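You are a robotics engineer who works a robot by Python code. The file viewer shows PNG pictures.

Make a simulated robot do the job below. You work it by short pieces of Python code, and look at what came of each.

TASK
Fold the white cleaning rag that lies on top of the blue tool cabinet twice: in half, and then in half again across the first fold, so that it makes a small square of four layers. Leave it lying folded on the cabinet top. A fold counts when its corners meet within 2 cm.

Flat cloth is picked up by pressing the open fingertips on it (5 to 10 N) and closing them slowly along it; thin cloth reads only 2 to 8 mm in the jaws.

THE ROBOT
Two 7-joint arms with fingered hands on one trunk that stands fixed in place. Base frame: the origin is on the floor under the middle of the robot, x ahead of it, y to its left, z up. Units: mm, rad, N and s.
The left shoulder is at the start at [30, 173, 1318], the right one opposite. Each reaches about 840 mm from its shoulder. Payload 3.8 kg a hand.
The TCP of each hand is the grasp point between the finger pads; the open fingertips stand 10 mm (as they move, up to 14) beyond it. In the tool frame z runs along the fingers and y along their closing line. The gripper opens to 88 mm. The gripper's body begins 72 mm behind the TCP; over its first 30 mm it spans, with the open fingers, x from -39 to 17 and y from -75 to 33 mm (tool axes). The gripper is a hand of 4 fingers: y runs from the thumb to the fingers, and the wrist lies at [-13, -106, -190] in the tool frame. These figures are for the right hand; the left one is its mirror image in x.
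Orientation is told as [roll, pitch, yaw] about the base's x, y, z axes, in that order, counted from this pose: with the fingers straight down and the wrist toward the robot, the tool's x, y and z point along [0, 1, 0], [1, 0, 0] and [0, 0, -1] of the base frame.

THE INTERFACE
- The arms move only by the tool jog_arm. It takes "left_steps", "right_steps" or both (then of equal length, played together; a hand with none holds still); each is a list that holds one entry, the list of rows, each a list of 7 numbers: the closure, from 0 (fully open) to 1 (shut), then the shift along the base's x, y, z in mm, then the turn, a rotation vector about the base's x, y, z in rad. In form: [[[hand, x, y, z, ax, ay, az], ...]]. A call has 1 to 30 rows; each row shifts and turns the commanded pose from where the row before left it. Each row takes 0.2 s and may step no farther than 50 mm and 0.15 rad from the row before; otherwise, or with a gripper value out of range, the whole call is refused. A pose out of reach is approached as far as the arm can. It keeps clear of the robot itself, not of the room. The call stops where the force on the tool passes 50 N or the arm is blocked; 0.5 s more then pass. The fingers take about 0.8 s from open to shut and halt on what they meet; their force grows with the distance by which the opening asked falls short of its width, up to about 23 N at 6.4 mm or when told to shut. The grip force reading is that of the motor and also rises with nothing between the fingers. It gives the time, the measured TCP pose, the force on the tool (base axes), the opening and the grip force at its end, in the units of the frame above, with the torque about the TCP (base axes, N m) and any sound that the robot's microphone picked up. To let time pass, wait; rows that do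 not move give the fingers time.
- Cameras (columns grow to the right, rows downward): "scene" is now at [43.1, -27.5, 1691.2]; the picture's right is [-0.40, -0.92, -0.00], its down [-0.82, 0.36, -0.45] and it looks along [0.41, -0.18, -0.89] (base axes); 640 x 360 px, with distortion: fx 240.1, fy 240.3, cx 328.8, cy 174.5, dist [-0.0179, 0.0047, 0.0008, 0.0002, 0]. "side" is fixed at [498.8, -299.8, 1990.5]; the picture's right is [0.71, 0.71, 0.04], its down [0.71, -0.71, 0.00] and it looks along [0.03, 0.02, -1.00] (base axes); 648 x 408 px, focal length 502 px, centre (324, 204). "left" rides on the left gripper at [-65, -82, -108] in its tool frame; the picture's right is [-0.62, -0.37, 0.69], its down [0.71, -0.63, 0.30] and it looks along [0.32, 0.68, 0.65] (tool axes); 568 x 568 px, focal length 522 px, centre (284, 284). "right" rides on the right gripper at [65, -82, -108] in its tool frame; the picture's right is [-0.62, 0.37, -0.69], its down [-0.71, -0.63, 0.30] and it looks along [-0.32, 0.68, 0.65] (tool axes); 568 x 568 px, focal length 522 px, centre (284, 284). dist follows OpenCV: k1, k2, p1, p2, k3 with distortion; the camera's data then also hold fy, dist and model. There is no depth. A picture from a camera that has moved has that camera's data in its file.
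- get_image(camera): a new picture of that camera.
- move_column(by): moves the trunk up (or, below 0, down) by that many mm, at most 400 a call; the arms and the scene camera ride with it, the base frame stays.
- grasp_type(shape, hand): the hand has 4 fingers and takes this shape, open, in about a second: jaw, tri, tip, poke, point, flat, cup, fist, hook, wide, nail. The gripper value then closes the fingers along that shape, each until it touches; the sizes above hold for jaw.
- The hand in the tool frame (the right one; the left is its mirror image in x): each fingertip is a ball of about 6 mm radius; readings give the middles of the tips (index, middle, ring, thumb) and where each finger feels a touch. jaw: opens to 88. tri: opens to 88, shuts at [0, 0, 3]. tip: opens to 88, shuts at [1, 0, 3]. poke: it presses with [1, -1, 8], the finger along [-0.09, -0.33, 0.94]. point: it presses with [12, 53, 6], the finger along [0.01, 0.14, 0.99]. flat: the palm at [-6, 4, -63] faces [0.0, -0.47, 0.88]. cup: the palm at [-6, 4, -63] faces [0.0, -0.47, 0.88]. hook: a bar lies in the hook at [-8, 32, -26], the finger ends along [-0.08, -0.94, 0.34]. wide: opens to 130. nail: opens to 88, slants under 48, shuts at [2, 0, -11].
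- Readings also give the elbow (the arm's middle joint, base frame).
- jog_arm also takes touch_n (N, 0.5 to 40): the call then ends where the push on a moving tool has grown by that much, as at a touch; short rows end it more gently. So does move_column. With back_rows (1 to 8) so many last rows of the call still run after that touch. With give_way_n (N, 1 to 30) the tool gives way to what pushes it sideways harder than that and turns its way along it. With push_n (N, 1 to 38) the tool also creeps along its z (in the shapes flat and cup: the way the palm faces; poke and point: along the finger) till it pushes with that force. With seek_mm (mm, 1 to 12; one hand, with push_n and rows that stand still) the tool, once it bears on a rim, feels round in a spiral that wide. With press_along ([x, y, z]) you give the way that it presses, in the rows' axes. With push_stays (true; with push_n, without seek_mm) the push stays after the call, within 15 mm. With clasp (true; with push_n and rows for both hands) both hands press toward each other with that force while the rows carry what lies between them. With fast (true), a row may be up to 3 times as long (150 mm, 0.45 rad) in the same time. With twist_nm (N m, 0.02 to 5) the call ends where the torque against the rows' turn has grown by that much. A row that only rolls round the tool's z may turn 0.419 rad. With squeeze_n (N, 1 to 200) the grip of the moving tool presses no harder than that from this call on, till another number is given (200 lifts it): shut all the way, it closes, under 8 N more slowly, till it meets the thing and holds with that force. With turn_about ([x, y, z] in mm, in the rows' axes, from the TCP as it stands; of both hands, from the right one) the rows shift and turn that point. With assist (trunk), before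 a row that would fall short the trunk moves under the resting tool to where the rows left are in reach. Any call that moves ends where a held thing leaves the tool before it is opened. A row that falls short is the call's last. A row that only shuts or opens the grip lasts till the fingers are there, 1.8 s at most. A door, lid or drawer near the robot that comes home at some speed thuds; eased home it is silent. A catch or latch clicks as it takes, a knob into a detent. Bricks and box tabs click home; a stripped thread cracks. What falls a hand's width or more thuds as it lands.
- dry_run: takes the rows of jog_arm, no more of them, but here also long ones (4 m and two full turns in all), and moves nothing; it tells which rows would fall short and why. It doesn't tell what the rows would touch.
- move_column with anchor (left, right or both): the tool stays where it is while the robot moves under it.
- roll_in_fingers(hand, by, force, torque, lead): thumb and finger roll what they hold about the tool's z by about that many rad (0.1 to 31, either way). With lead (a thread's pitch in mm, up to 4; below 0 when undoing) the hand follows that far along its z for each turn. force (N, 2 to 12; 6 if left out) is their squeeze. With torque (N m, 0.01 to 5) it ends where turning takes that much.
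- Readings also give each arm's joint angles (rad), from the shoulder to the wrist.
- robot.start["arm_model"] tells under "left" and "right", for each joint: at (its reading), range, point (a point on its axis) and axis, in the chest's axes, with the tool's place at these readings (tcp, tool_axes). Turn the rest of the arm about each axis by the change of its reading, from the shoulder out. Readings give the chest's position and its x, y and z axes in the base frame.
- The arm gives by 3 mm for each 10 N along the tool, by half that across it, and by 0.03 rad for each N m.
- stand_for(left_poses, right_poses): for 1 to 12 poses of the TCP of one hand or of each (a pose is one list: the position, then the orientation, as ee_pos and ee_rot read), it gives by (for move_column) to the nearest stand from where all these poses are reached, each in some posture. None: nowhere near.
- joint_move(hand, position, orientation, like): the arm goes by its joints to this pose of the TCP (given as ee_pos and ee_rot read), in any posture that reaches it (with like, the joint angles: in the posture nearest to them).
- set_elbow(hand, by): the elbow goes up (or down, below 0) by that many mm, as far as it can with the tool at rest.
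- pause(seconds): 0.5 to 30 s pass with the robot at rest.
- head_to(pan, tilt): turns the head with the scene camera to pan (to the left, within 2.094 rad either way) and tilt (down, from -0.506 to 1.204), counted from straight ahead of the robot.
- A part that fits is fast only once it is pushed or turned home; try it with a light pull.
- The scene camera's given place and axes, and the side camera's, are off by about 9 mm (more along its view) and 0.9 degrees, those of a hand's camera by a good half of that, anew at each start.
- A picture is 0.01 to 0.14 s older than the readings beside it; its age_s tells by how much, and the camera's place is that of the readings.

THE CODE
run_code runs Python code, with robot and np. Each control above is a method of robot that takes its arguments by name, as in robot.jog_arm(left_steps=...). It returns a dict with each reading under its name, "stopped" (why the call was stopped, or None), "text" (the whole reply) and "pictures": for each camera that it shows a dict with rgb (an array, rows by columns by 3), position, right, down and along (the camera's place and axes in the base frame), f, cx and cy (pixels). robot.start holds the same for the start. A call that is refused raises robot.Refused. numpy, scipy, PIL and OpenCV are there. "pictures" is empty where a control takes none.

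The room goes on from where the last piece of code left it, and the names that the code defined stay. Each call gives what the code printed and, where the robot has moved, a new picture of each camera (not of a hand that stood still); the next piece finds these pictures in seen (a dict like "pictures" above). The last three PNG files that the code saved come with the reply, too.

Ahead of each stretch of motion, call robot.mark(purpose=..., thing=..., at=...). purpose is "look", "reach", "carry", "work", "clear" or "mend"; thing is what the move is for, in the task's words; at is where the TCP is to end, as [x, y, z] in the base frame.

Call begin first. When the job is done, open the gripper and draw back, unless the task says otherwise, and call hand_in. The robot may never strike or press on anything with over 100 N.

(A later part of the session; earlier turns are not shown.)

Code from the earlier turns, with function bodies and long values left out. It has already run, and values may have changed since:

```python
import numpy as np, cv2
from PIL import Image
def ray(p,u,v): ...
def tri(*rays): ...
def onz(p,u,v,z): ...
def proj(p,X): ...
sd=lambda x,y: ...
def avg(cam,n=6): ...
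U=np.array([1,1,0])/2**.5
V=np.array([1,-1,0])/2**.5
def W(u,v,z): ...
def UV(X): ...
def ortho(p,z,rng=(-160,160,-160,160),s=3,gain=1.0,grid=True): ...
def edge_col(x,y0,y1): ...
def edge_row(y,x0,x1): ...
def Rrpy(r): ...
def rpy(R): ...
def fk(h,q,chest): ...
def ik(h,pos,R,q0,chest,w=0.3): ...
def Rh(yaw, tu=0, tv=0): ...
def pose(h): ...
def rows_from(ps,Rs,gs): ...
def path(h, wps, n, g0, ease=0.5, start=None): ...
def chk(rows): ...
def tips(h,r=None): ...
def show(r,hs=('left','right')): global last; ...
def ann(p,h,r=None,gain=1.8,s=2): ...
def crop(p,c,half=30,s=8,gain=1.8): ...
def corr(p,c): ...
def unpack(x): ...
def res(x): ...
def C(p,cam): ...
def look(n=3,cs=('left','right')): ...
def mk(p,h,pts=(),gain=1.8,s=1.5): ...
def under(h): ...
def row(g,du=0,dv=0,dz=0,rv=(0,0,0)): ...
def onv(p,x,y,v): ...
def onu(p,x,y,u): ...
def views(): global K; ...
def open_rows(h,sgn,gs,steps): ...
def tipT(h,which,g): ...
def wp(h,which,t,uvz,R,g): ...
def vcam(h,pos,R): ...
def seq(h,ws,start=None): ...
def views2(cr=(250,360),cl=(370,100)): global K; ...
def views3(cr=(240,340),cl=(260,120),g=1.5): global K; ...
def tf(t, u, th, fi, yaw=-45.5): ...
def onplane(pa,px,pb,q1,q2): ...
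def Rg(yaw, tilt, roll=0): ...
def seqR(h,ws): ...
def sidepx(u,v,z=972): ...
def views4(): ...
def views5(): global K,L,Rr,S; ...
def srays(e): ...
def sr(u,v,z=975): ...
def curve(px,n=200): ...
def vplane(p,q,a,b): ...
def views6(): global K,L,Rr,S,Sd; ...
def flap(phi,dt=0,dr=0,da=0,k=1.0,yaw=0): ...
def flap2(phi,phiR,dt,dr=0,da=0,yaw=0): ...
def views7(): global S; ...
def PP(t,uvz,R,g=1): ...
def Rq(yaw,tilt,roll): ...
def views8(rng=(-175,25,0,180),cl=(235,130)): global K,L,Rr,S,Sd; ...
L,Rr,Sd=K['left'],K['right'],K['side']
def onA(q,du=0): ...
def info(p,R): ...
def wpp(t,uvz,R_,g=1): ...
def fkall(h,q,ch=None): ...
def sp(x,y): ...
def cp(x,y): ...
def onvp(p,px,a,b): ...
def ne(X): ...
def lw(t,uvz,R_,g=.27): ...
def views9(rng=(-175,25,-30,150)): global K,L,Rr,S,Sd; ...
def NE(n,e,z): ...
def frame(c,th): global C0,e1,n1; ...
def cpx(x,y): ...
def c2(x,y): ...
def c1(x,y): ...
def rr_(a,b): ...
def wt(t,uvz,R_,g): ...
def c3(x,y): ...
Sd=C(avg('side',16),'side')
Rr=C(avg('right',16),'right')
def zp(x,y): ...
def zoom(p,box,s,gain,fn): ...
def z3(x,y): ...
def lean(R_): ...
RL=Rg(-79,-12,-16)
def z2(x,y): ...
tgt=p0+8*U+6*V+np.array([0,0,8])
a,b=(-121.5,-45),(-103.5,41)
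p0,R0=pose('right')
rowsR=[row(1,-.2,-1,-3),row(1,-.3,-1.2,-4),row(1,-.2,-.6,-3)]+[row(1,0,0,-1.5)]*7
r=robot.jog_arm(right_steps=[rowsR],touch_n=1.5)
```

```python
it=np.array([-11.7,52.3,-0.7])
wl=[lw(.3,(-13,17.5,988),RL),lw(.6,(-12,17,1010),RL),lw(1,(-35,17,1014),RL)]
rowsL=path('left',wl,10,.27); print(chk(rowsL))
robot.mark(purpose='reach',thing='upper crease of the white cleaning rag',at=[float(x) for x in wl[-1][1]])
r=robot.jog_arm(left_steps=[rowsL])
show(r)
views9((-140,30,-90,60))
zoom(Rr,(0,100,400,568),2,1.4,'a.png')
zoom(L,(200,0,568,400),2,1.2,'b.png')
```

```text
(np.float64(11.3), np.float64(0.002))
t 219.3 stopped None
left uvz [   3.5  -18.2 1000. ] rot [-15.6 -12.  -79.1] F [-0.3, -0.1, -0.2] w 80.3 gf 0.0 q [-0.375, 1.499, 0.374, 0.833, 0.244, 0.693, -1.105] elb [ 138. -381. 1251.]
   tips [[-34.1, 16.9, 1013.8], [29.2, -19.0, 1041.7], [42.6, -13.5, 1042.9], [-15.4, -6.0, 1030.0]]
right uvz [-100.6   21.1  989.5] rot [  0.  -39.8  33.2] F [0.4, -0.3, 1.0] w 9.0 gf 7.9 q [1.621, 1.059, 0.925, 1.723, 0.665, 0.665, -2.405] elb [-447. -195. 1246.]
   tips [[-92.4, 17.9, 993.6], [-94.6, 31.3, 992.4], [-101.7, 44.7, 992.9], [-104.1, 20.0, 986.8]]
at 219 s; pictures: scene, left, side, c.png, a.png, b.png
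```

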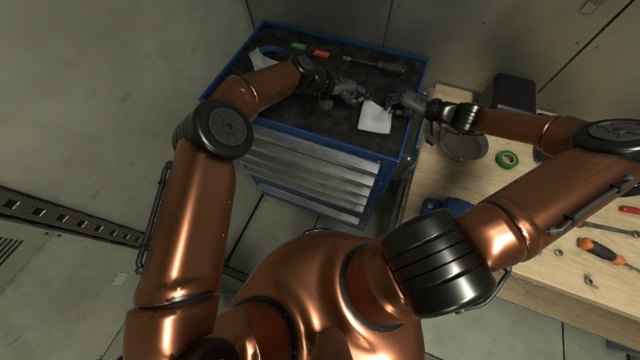

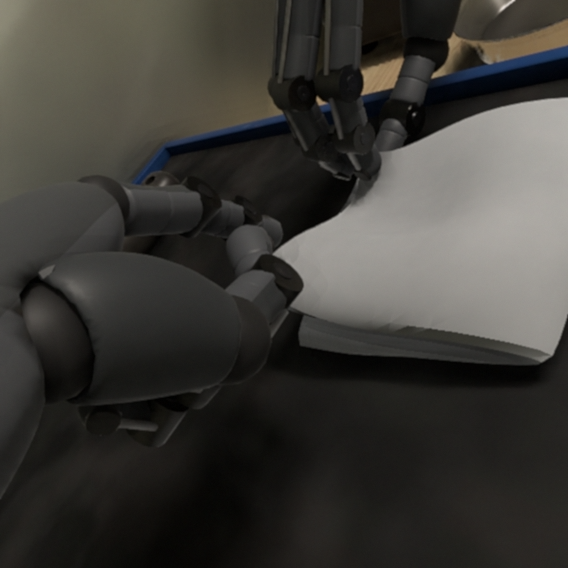

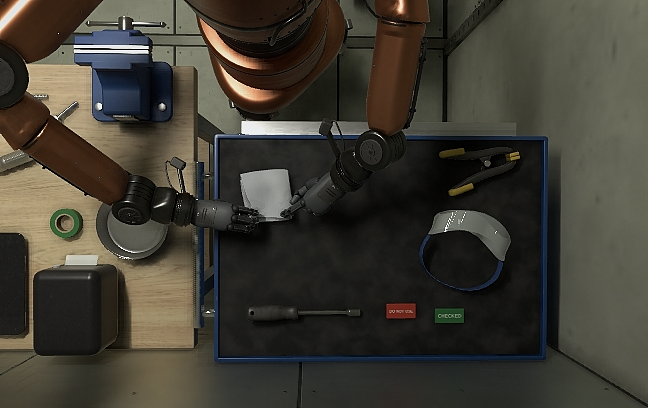

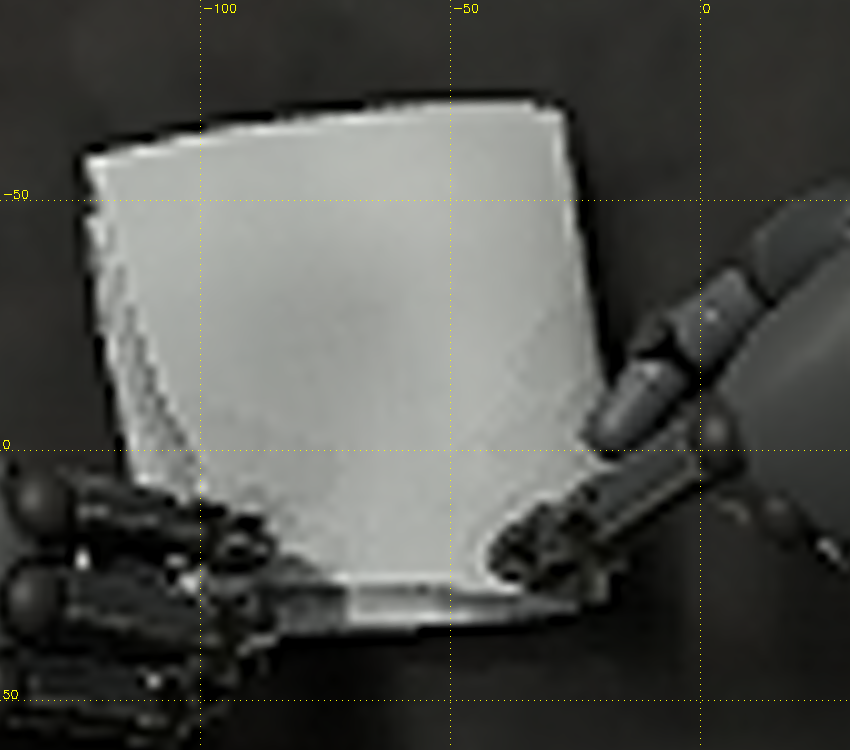

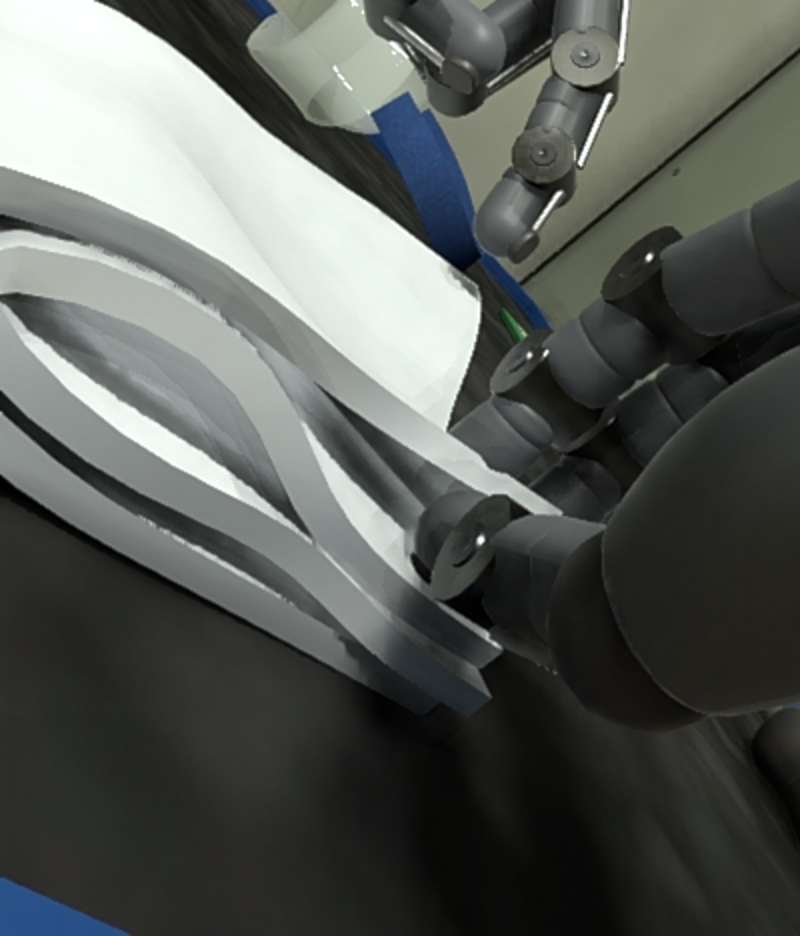

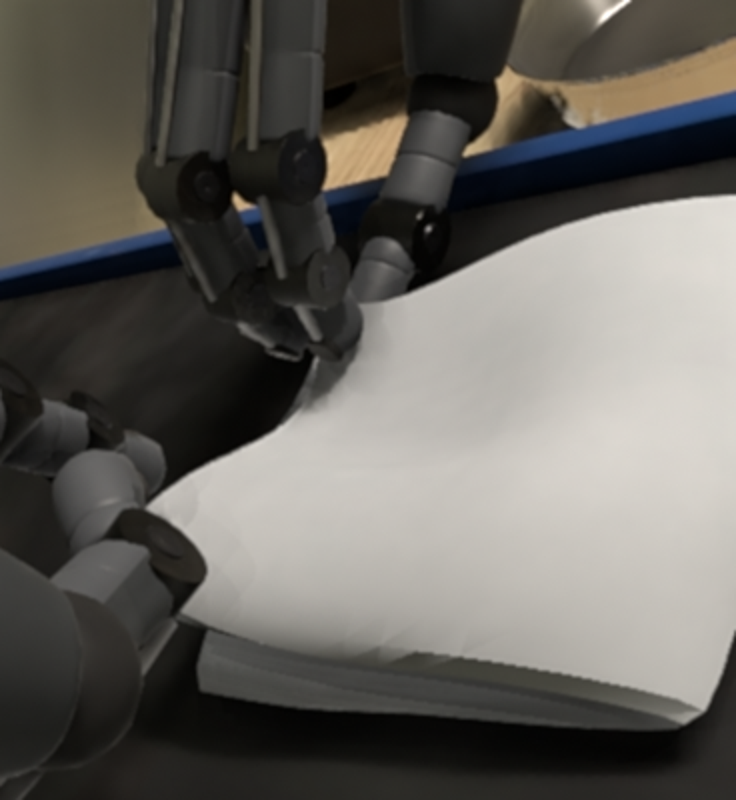

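```python
wl=[lw(.25,(-33.5,17,1006.5),RL),lw(.55,(-27,16.4,998),RL),lw(.8,(-22.5,16,990),RL),lw(1,(-22,16,984.5),RL)]
rowsL=path('left',wl,10,.27,ease=.2); print(chk(rowsL))
robot.mark(purpose='work',thing='upper crease of the white cleaning rag',at=[float(x) for x in wl[-1][1]])
r=robot.jog_arm(left_steps=[rowsL],touch_n=2)
show(r)
views9((-140,30,-90,60))
zoom(Rr,(0,100,400,568),2,1.4,'a.png')
zoom(L,(200,0,568,400),2,1.2,'b.png')
```

```text
(np.float64(4.3), np.float64(0.002))
t 221.6 stopped None
left uvz [ 13.6 -19.2 968.4] rot [-16.2 -11.7 -79. ] F [-0.5, 0.0, -0.2] w 80.3 gf 0.2 q [-0.351, 1.574, 0.377, 0.759, 0.239, 0.719, -1.14] elb [ 138. -379. 1229.]
   tips [[-24.5, 16.1, 982.4], [39.6, -19.6, 1010.0], [53.0, -14.1, 1011.1], [-5.0, -6.7, 998.4]]
right uvz [-100.6   21.1  989.6] rot [  0.  -39.8  33.2] F [-1.0, 0.6, 1.6] w 9.0 gf 7.7 q [1.621, 1.059, 0.925, 1.723, 0.665, 0.665, -2.405] elb [-447. -195. 1246.]
   tips [[-92.3, 17.8, 993.7], [-94.5, 31.2, 992.5], [-101.6, 44.7, 993.0], [-104.0, 19.9, 986.9]]
at 222 s; pictures: scene, left, side, c.png, a.png, b.png
```

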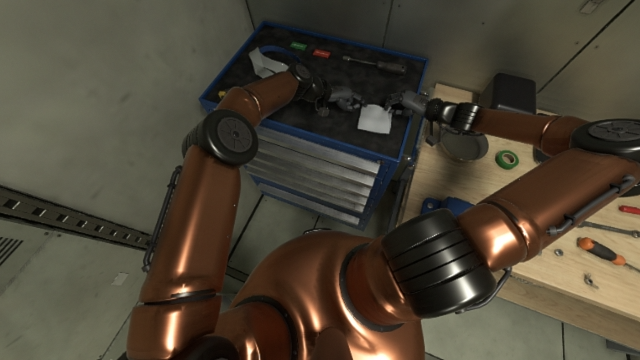

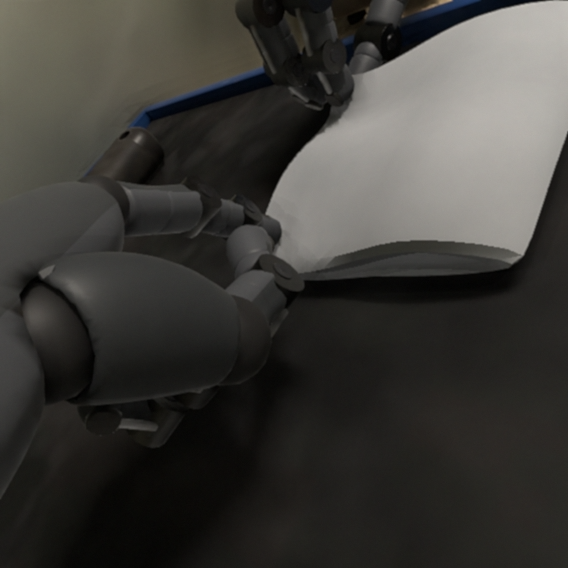

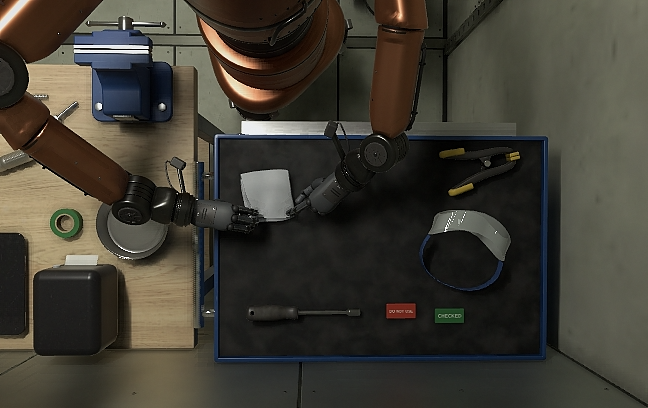

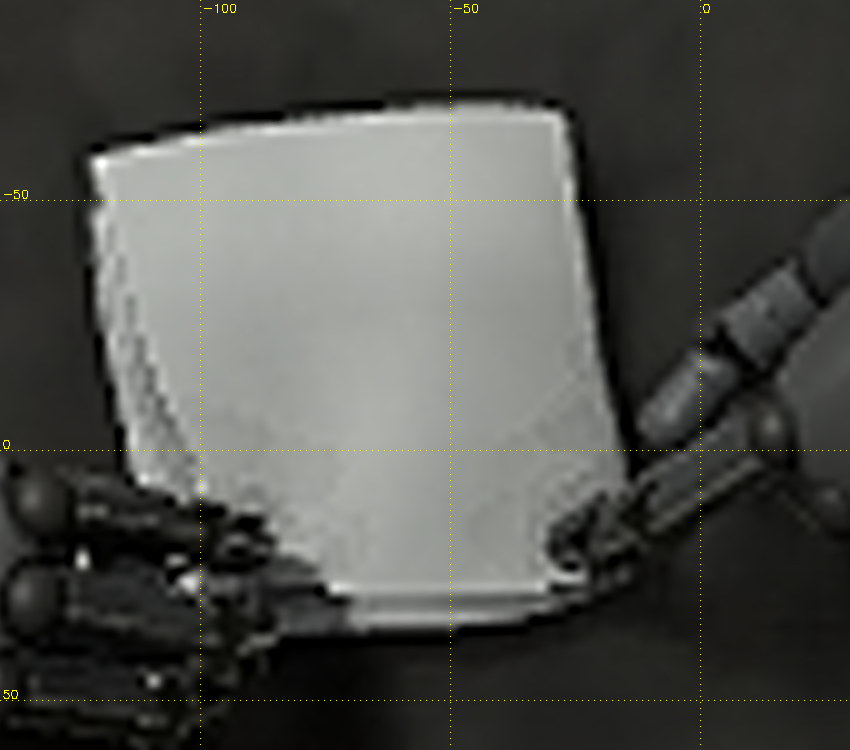

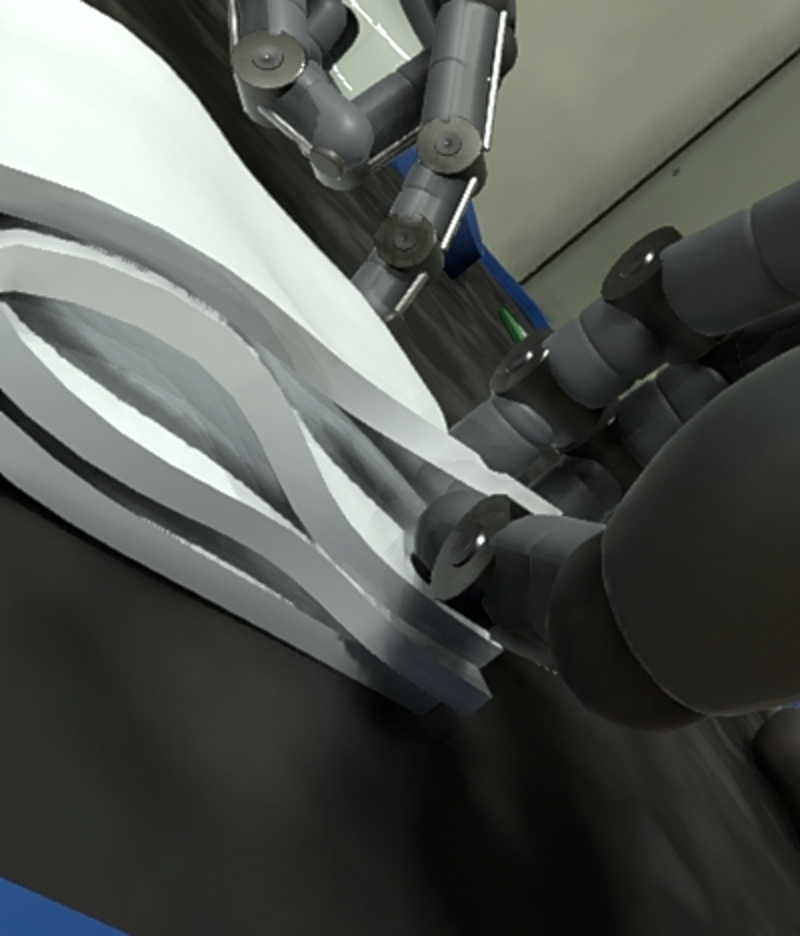

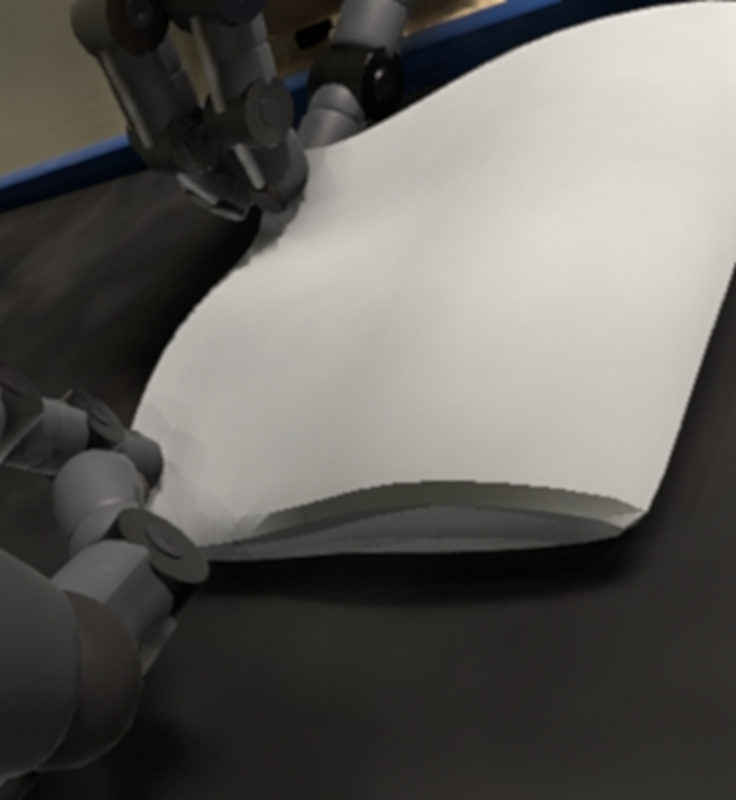

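```python
print('C',UV(onz(Rr,*z2(422,716),965.5)).round(1),'D',UV(onz(Rr,*z2(492,697),973.5)).round(1),'B',UV(onz(Rr,*z2(503,650),979.5)).round(1))
p0,R0=pose('right')
tc=np.array([0.5,-5.1,1.1]); thc=UV(p0+R0@tc); print('thumb unloaded',thc.round(1))
def thp(uvz,g):
    tt=tc if g>=.99 else tipT('right','thumb',g)+np.array([0,-.6,.5])
    return W(*uvz)-R0@tt
seq=[((-103.5,21.5,989.5),1),((-103.3,23,992.5),1),((-103.3,23.3,993),.88),((-103.3,23.5,993),.8),((-103.5,24,993),.72),((-104.5,25.5,993),.72),((-106.5,28.5,993),.72),((-109,32,993),.72),((-112,36,993),.72),((-115,40,993.5),.72),((-118,43,995),.72),((-120,44.5,997),.72)]
ps=[p0]+[thp(a,g) for a,g in seq]
rowsR=[[float(g)]+[float(x) for x in (ps[i+1]-ps[i])]+[0.,0.,0.] for i,(a,g) in enumerate(seq)]
print(np.round(rowsR,1))
print(robot.dry_run(right_steps=[rowsR])['text'].split('\n')[0])
robot.mark(purpose='clear',thing='top layer corner of the white cleaning rag',at=[float(x) for x in ps[-1]])
r=robot.jog_arm(right_steps=[rowsR[:5]]); show(r,('right',))
if r['stopped'] is None or 'left the tool' in str(r['stopped']):
    r=robot.jog_arm(right_steps=[rowsR[5:]]); show(r)
views9((-140,30,-90,60))
zoom(Rr,(0,100,400,568),2,1.4,'a.png')
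zoom(L,(200,0,568,400),2,1.2,'b.png')
```

```text
C [-106.5   35.3  965.5] D [-105.7   41.2  973.5] B [-105.    36.3  979.5]
thumb unloaded [-103.6   19.9  985.5]
[[ 1.   1.2 -1.   4.   0.   0.   0. ]
 [ 1.   1.2 -0.9  3.   0.   0.   0. ]
 [ 0.9  3.3  2.4  6.7  0.   0.   0. ]
 [ 0.8  2.5  1.4  2.2  0.   0.   0. ]
 [ 0.7  2.5  1.   2.2  0.   0.   0. ]
 [ 0.7  0.4 -1.8  0.   0.   0.   0. ]
 [ 0.7  0.7 -3.5  0.   0.   0.   0. ]
 [ 0.7  0.7 -4.2  0.   0.   0.   0. ]
 [ 0.7  0.7 -4.9  0.   0.   0.   0. ]
 [ 0.7  0.7 -4.9  0.5  0.   0.   0. ]
 [ 0.7  0.  -4.2  1.5  0.   0.   0. ]
 [ 0.7 -0.4 -2.5  2.   0.   0.   0. ]]
every row is in reach
t 223.1 stopped None
right uvz [ -90.1   26.4 1007.5] rot [  0.  -39.7  33.2] F [-0.2, 0.1, 0.5] w 22.9 gf 0.0 q [1.606, 1.026, 0.946, 1.73, 0.681, 0.649, -2.375] elb [-437. -192. 1259.]
   tips [[-73.2, 24.9, 1016.2], [-76.4, 39.6, 1017.4], [-80.5, 52.6, 1019.9], [-103.4, 24.4, 993.8]]
t 225.0 stopped None
left uvz [ 13.6 -19.1 968.7] rot [-16.2 -11.7 -79. ] F [0.2, 0.5, 0.6] w 80.3 gf 0.1 q [-0.351, 1.574, 0.377, 0.759, 0.239, 0.719, -1.14] elb [ 138. -379. 1229.]
   tips [[-23.4, 16.7, 982.5], [39.5, -19.5, 1010.3], [53.0, -14.0, 1011.4], [-5.1, -6.6, 998.7]]
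right uvz [-106.8   48.3 1011.5] rot [  0.  -39.8  33.2] F [-0.4, -0.8, 0.2] w 22.7 gf 0.0 q [1.578, 1.014, 0.915, 1.63, 0.653, 0.733, -2.313] elb [-436. -190. 1259.]
   tips [[-90.0, 46.7, 1020.2], [-93.2, 61.5, 1021.5], [-97.2, 74.4, 1023.9], [-120.1, 46.2, 997.7]]
at 225 s; pictures: scene, right, side, c.png, a.png, b.png
```

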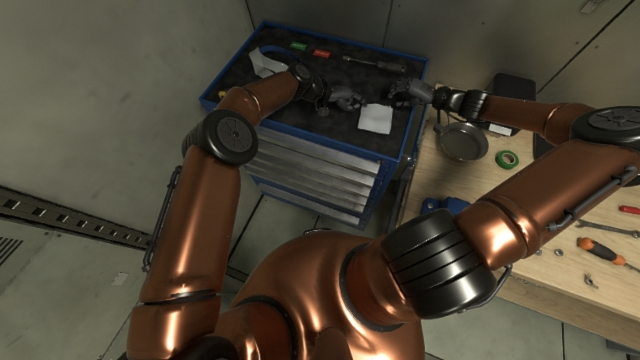

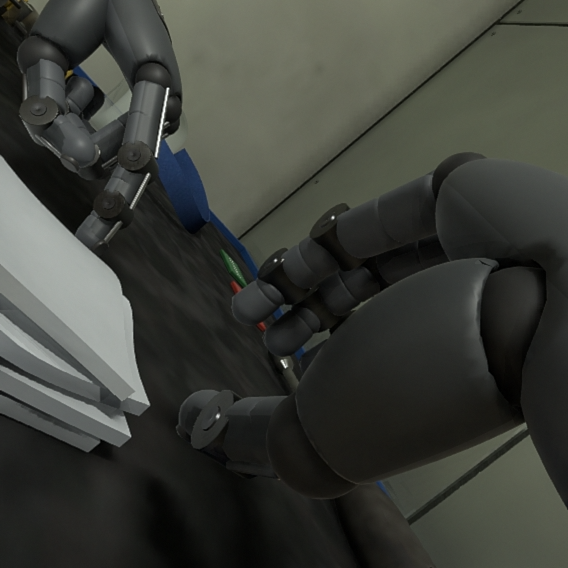

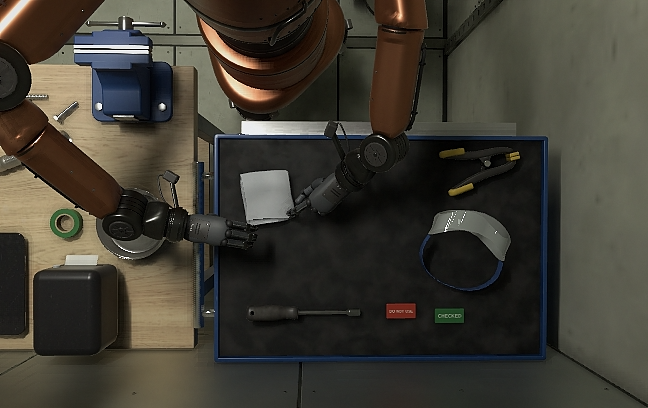

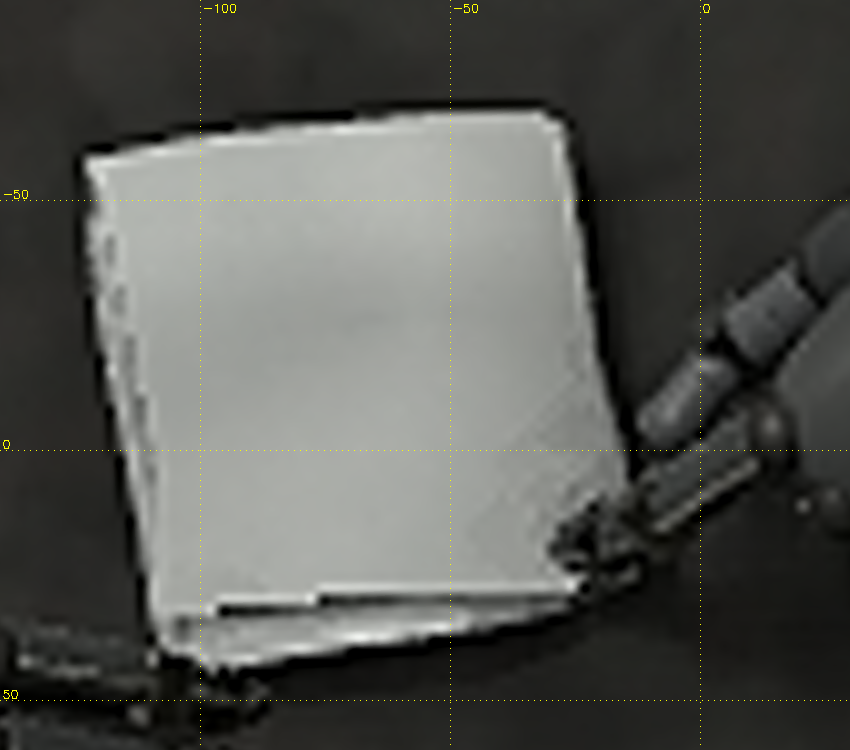

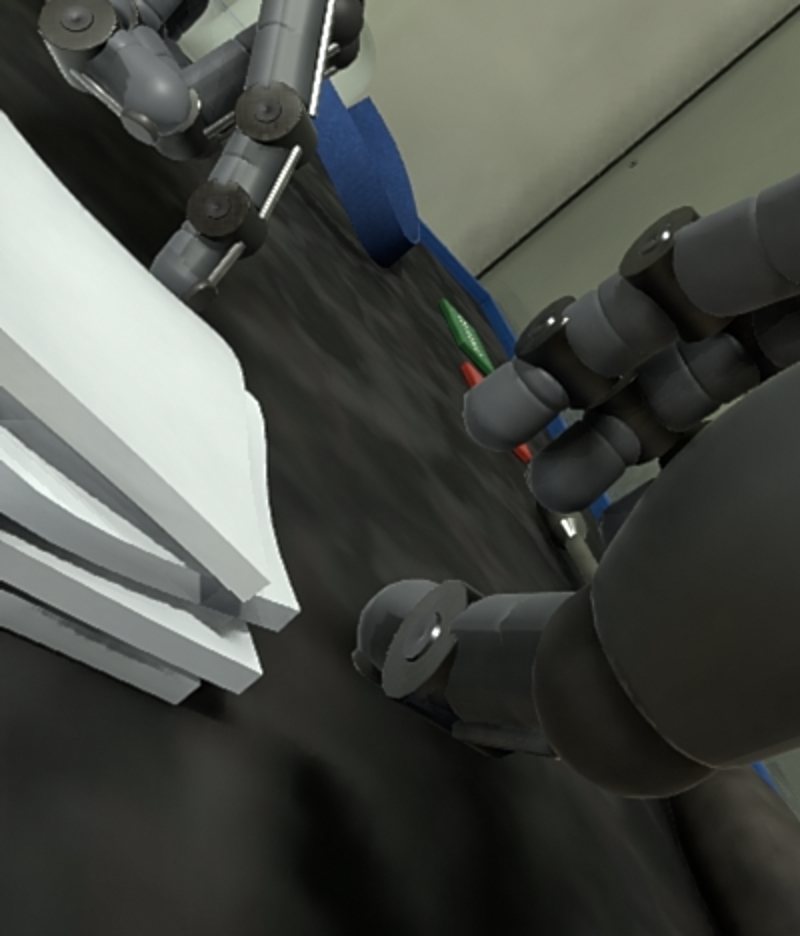

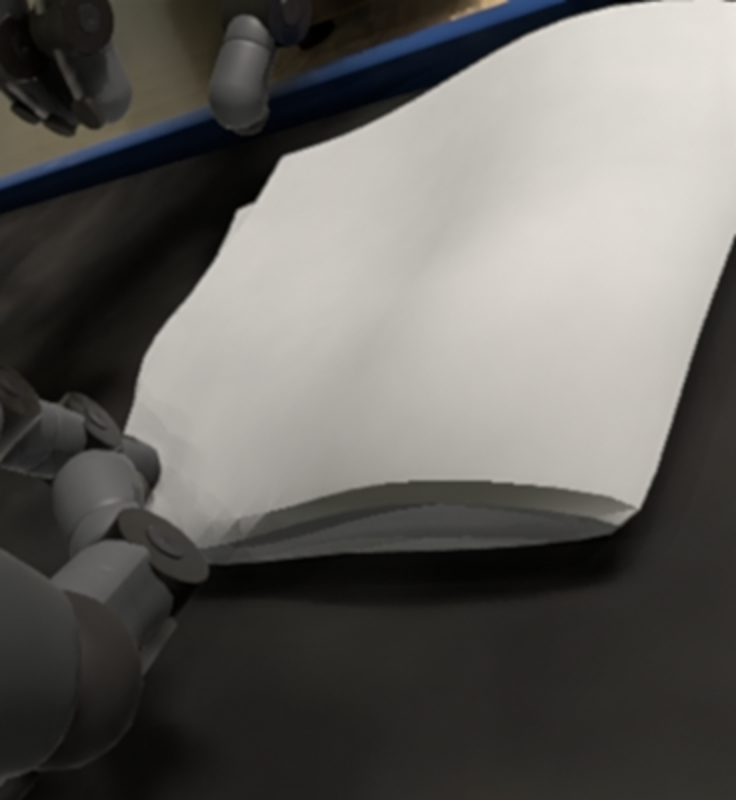

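```python
def zl(x,y): return (200+x/2,y/2)
A_=tri(ray(Rr,*z2(270,583)),ray(L,*zl(282,157))); B_=tri(ray(Rr,*z2(299,610)),ray(L,*zl(236,210)))
print('A top',UV(A_[0]).round(1),A_[1],'B top',UV(B_[0]).round(1),B_[1])
print('C',UV(onz(Rr,*z2(177,705),965.5)).round(1),[UV(onz(Rr,*z2(262,674),z)).round(1).tolist() for z in (974.5,976)])
zoom(Rr,(40,350,180,470),8,1.4,'a.png')
Image.fromarray(ortho(Sd,980,rng=(-130,-70,10,65),s=15,gain=1.3)).save('c.png')
```

```text
A top [-108.6   32.5  986.9] [0.8, 0.8] B top [-100.1   43.8  982.1] [0.6, 0.6]
C [-107.4   39.   965.5] [[-105.0, 45.2, 974.5], [-107.5, 43.6, 976.0]]
at 225 s; pictures: a.png, c.png
```

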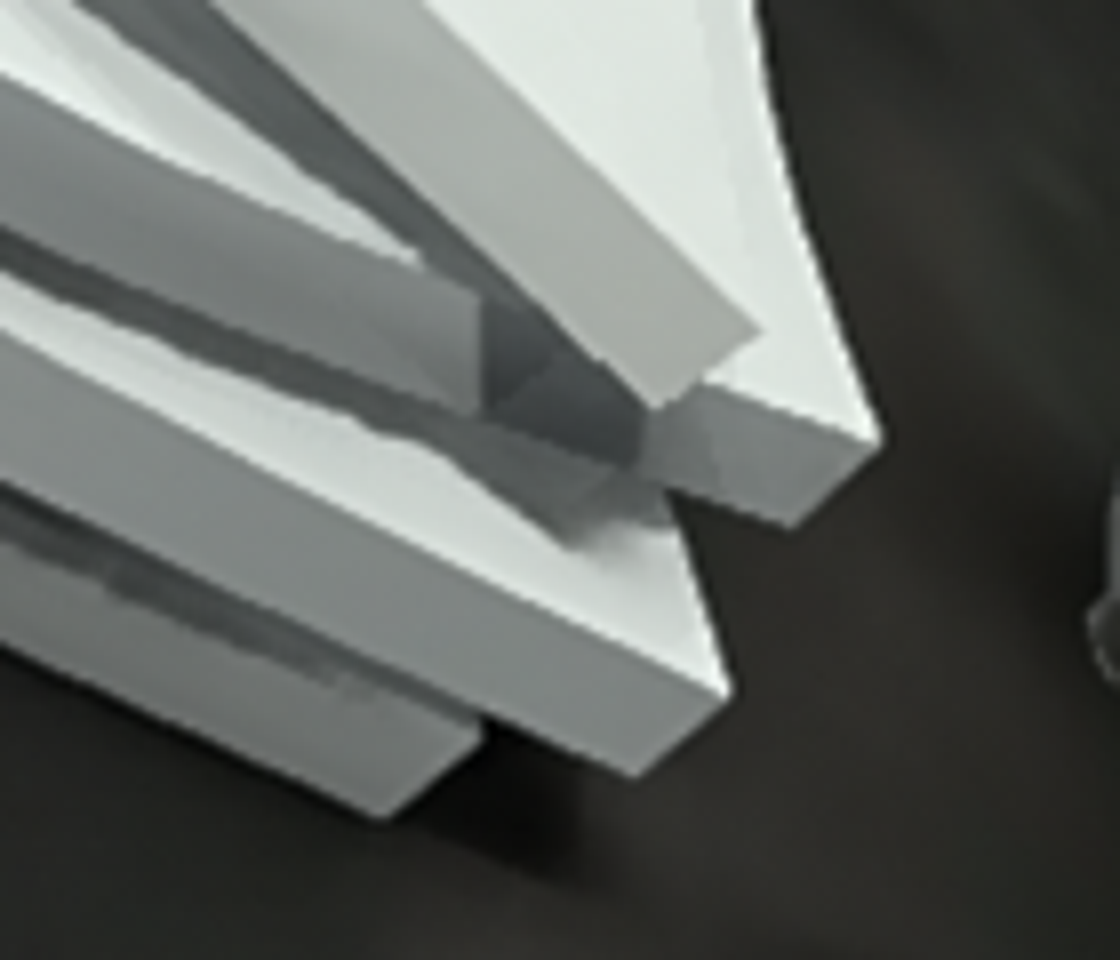

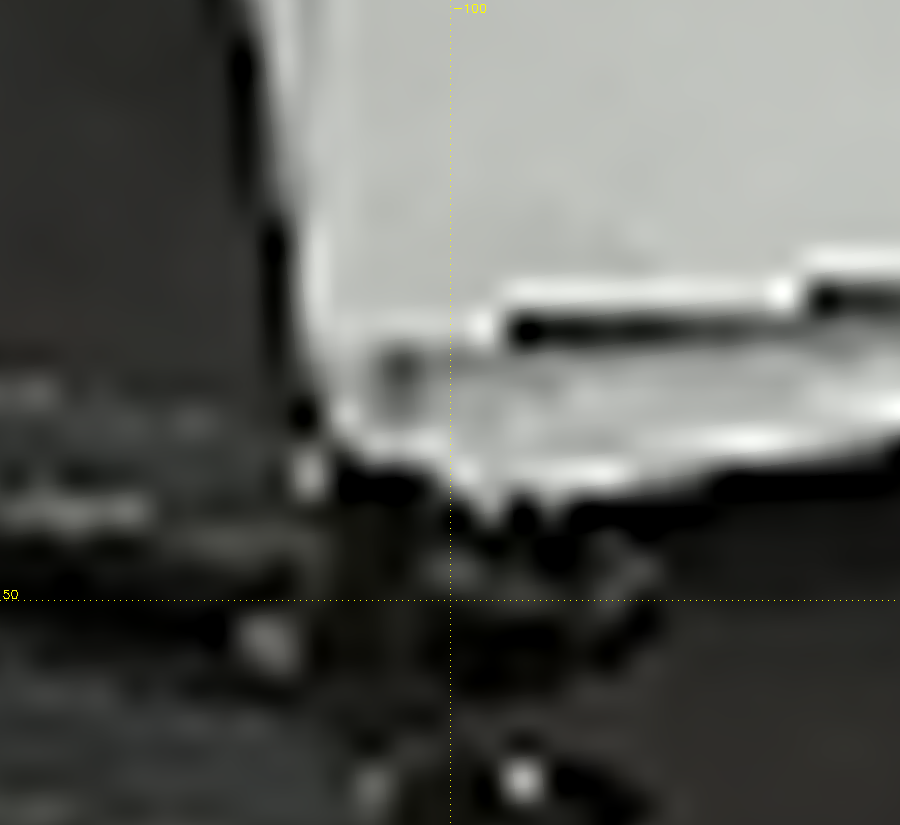

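```python
wl=[lw(.45,(-23,16,997),RL),lw(.7,(-21,15,1011),RL),lw(1,(-8,10,1030),RL)]
rowsL=path('left',wl,10,.27,ease=.4); print(chk(rowsL))
robot.mark(purpose='clear',thing='white cleaning rag',at=[float(x) for x in wl[-1][1]])
r=robot.jog_arm(left_steps=[rowsL])
show(r)
views9((-140,30,-90,60))
zoom(Rr,(0,200,280,500),4,1.4,'a.png')
zoom(L,(200,0,568,450),2,1.2,'b.png')
```

```text
(np.float64(7.5), np.float64(0.002))
t 227.3 stopped None
left uvz [  29.4  -25.6 1015.7] rot [-15.8 -12.  -79.2] F [0.3, 1.3, -0.4] w 0.0 gf 0.1 q [-0.33, 1.443, 0.379, 0.873, 0.236, 0.724, -1.114] elb [ 154. -389. 1265.]
   tips [[-8.4, 10.8, 1029.6], [55.2, -26.3, 1057.4], [68.6, -20.8, 1058.6], [10.6, -13.4, 1045.7]]
right uvz [-106.8   48.3 1011.6] rot [  0.  -39.8  33.2] F [1.0, -0.7, 0.1] w 22.7 gf 0.0 q [1.58, 1.014, 0.916, 1.63, 0.653, 0.733, -2.313] elb [-436. -190. 1259.]
   tips [[-90.0, 46.7, 1020.3], [-93.2, 61.5, 1021.6], [-97.2, 74.4, 1024.0], [-120.1, 46.2, 997.8]]
at 227 s; pictures: scene, left, side, c.png, a.png, b.png
```

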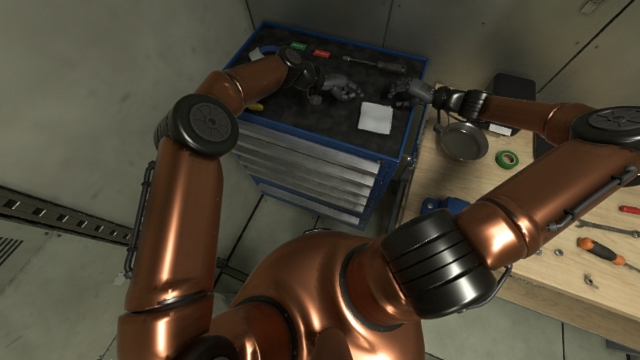

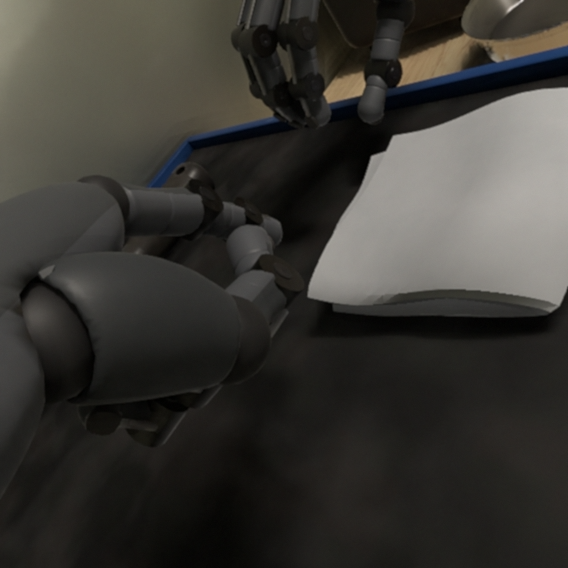

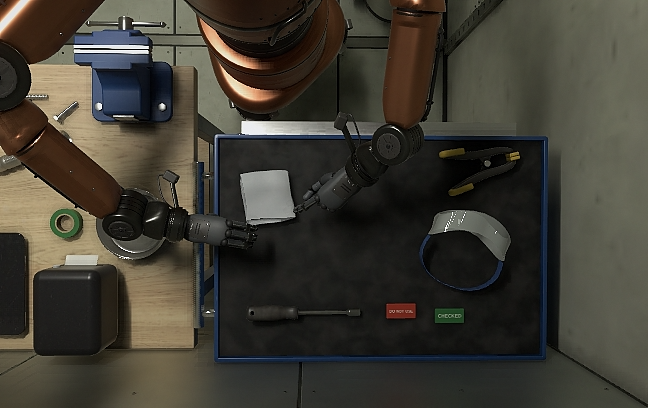

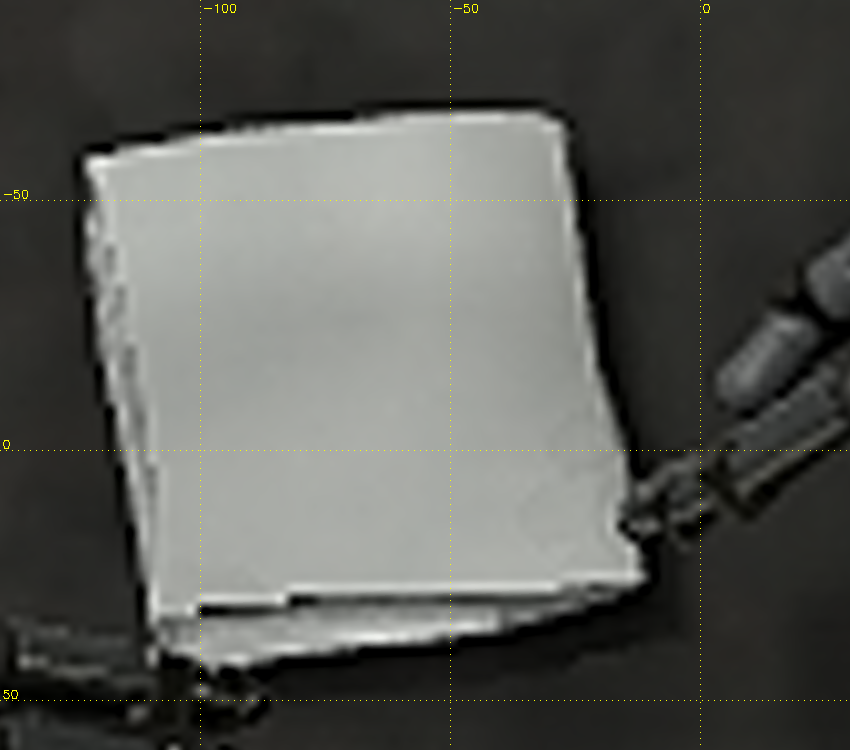

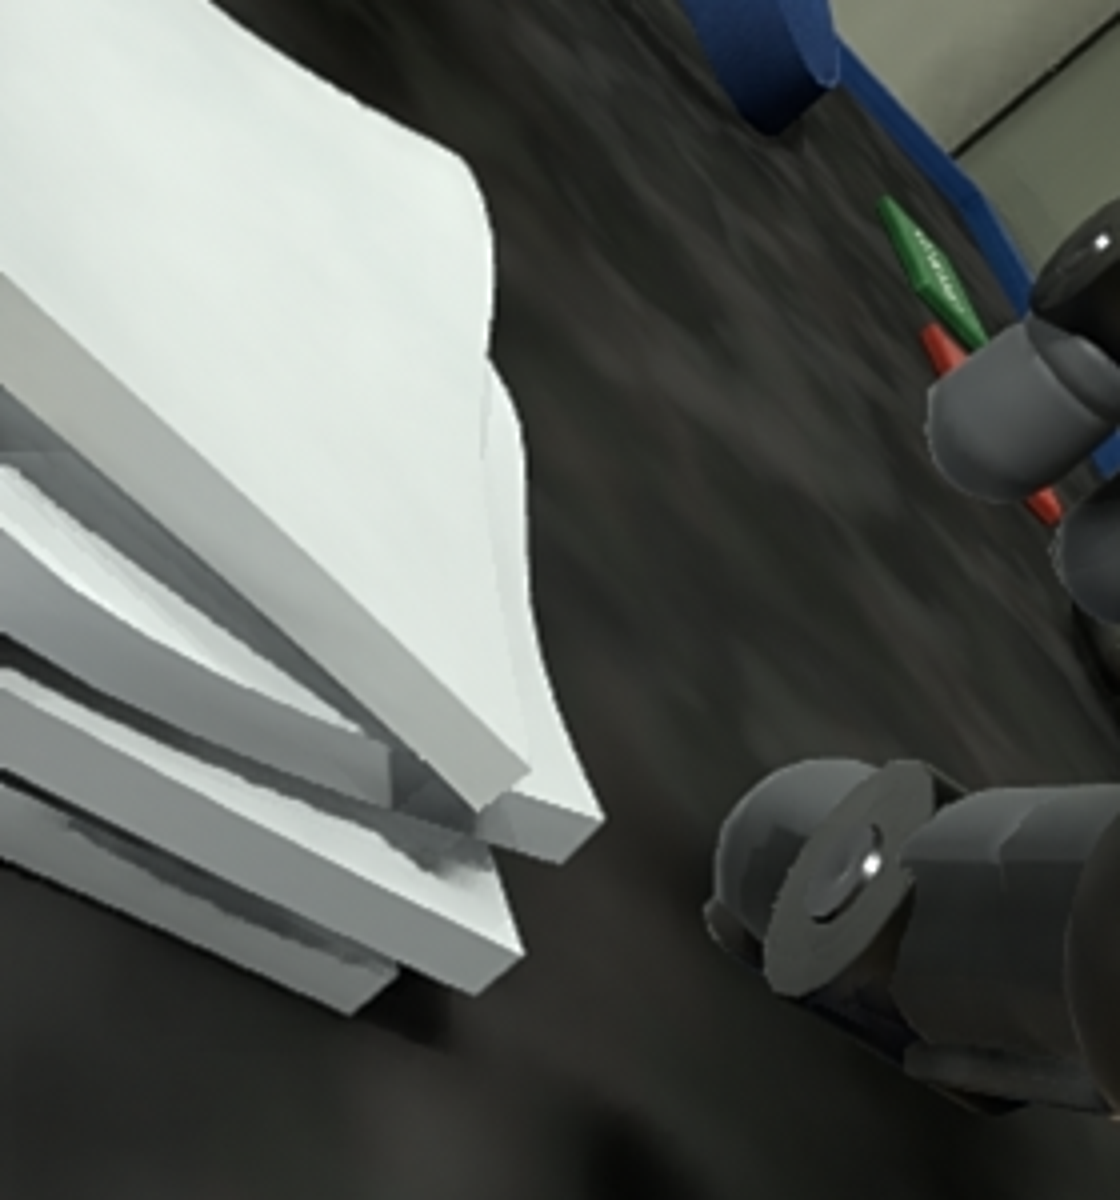

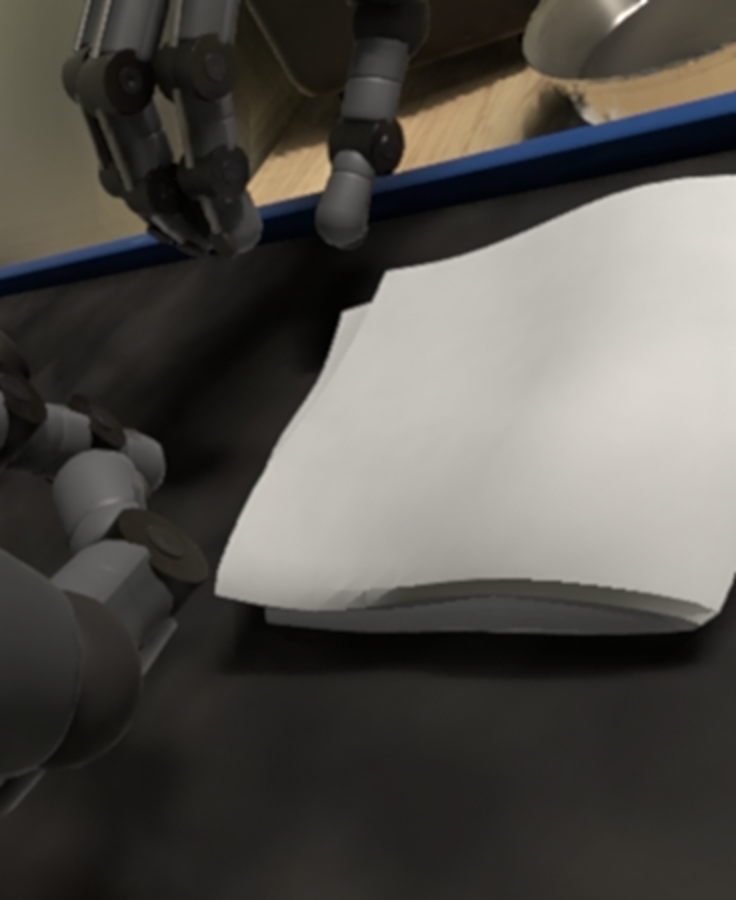

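```python
def z4(x,y): return (x/4,200+y/4)
A_=tri(ray(Rr,*z4(530,770)),ray(L,*zl(385,271))); B_=tri(ray(Rr,*z4(604,818)),ray(L,*zl(342,311)))
Cc=UV(onz(Rr,*z4(350,1017),965.5)); Dc=UV(onz(Rr,*z4(525,952),975.2))
P={'A':UV(A_[0])-[0,0,2.2],'B':UV(B_[0])-[0,0,2.2],'C':Cc+[0,0,2.2],'D':Dc-[0,0,2.2]}
print({k:v.round(1).tolist() for k,v in P.items()},A_[1],B_[1])
import itertools
for a,b in itertools.combinations(P,2): d=P[a]-P[b]; print(a,b,'plan',np.hypot(*d[:2]).round(1),'3d',np.linalg.norm(d).round(1))
X=tri(ray(L,*zl(217,594)),sr(-11,26,978)); print('UF',UV(X[0]).round(1),X[1])
print('LF',UV(onz(L,*zl(266,622),967)).round(1))
top=tri(ray(L,*zl(690,176)),sr(-116,-33,978)); print('loop top',UV(top[0]).round(1),top[1])
```

```text
{'A': [-108.2, 32.7, 984.2], 'B': [-100.0, 44.0, 980.3], 'C': [-108.3, 38.7, 967.7], 'D': [-106.5, 44.5, 973.0]} [0.5, 0.5] [0.6, 0.6]
A B plan 14.0 3d 14.5
A C plan 6.0 3d 17.6
A D plan 12.0 3d 16.4
B C plan 9.9 3d 16.0
B D plan 6.6 3d 9.8
C D plan 6.1 3d 8.1
UF [-11.3  25.6 983.8] [0.4, 0.4]
LF [-16.2  26.1 967. ]
loop top [-116.2  -35.6  989.7] [3.3, 3.3]
at 227 s; pictures: none, as the robot has not moved
```

```python
pr,Rr0=pose('right'); pl,Rl0=pose('left')
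wr=[(.3,W(-125,46,1055),Rr0,.45),(1,W(-200,-30,1165),Rg(30,-25,0),0)]
wl=[(.3,W(42,-42,1060),Rl0,.15),(1,W(95,-125,1170),Rg(-68,-10,-5),0)]
rowsR=path('right',wr,12,.72,ease=.8); rowsL=path('left',wl,12,.27,ease=.8)
print(chk(rowsR),chk(rowsL))
d=robot.dry_run(left_steps=[rowsL],right_steps=[rowsR])['text']; print(d.split('\n')[0])
if d.startswith('every row'):
    robot.mark(purpose='clear',thing='white cleaning rag',at=[float(x) for x in wr[-1][1]])
    r=robot.jog_arm(left_steps=[rowsL],right_steps=[rowsR]); show(r)
    r=robot.grasp_type(shape='jaw',hand='left'); show(r,('left',))
    Sd=C(avg('side',8),'side')
    Image.fromarray(ortho(Sd,978,rng=(-170,30,-100,80),s=5,gain=1.15)).save('c.png')
```

```text
(np.float64(25.5), np.float64(0.045)) (np.float64(24.2), np.float64(0.051))
every row is in reach
t 230.2 stopped None
left uvz [  94.  -124.5 1170.5] rot [ -5.2 -10.2 -67.7] F [-0.3, 0.0, 0.1] w 0.0 gf 0.0 q [-0.286, 0.733, 0.3, 1.621, 0.236, 0.41, -0.929] elb [ 181. -520. 1450.]
   tips [[63.6, -80.7, 1180.8], [111.1, -132.8, 1215.6], [125.0, -130.7, 1219.5], [73.4, -109.3, 1197.9]]
right uvz [-197.2  -29.5 1163.6] rot [  0.2 -25.2  30.2] F [-0.4, 0.7, 0.3] w 86.7 gf 0.1 q [2.009, 0.267, 1.042, 1.958, 0.852, 0.981, -2.182] elb [-382. -301. 1470.]
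   tips [[-152.7, -22.5, 1181.3], [-154.4, -8.6, 1181.6], [-159.2, 3.5, 1183.5], [-241.1, -40.8, 1141.1]]
t 231.1 stopped None
left uvz [  94.3 -124.4 1170.4] rot [ -5.2 -10.2 -67.7] F [0.7, -0.4, 0.8] w 77.1 gf 0.0 q [-0.286, 0.735, 0.3, 1.62, 0.236, 0.412, -0.929] elb [ 180. -516. 1445.]
   tips [[70.5, -80.5, 1177.6], [85.9, -81.1, 1175.5], [98.6, -75.5, 1174.9], [111.0, -167.8, 1160.5]]
at 232 s; pictures: scene, right, left, side, c.png
```

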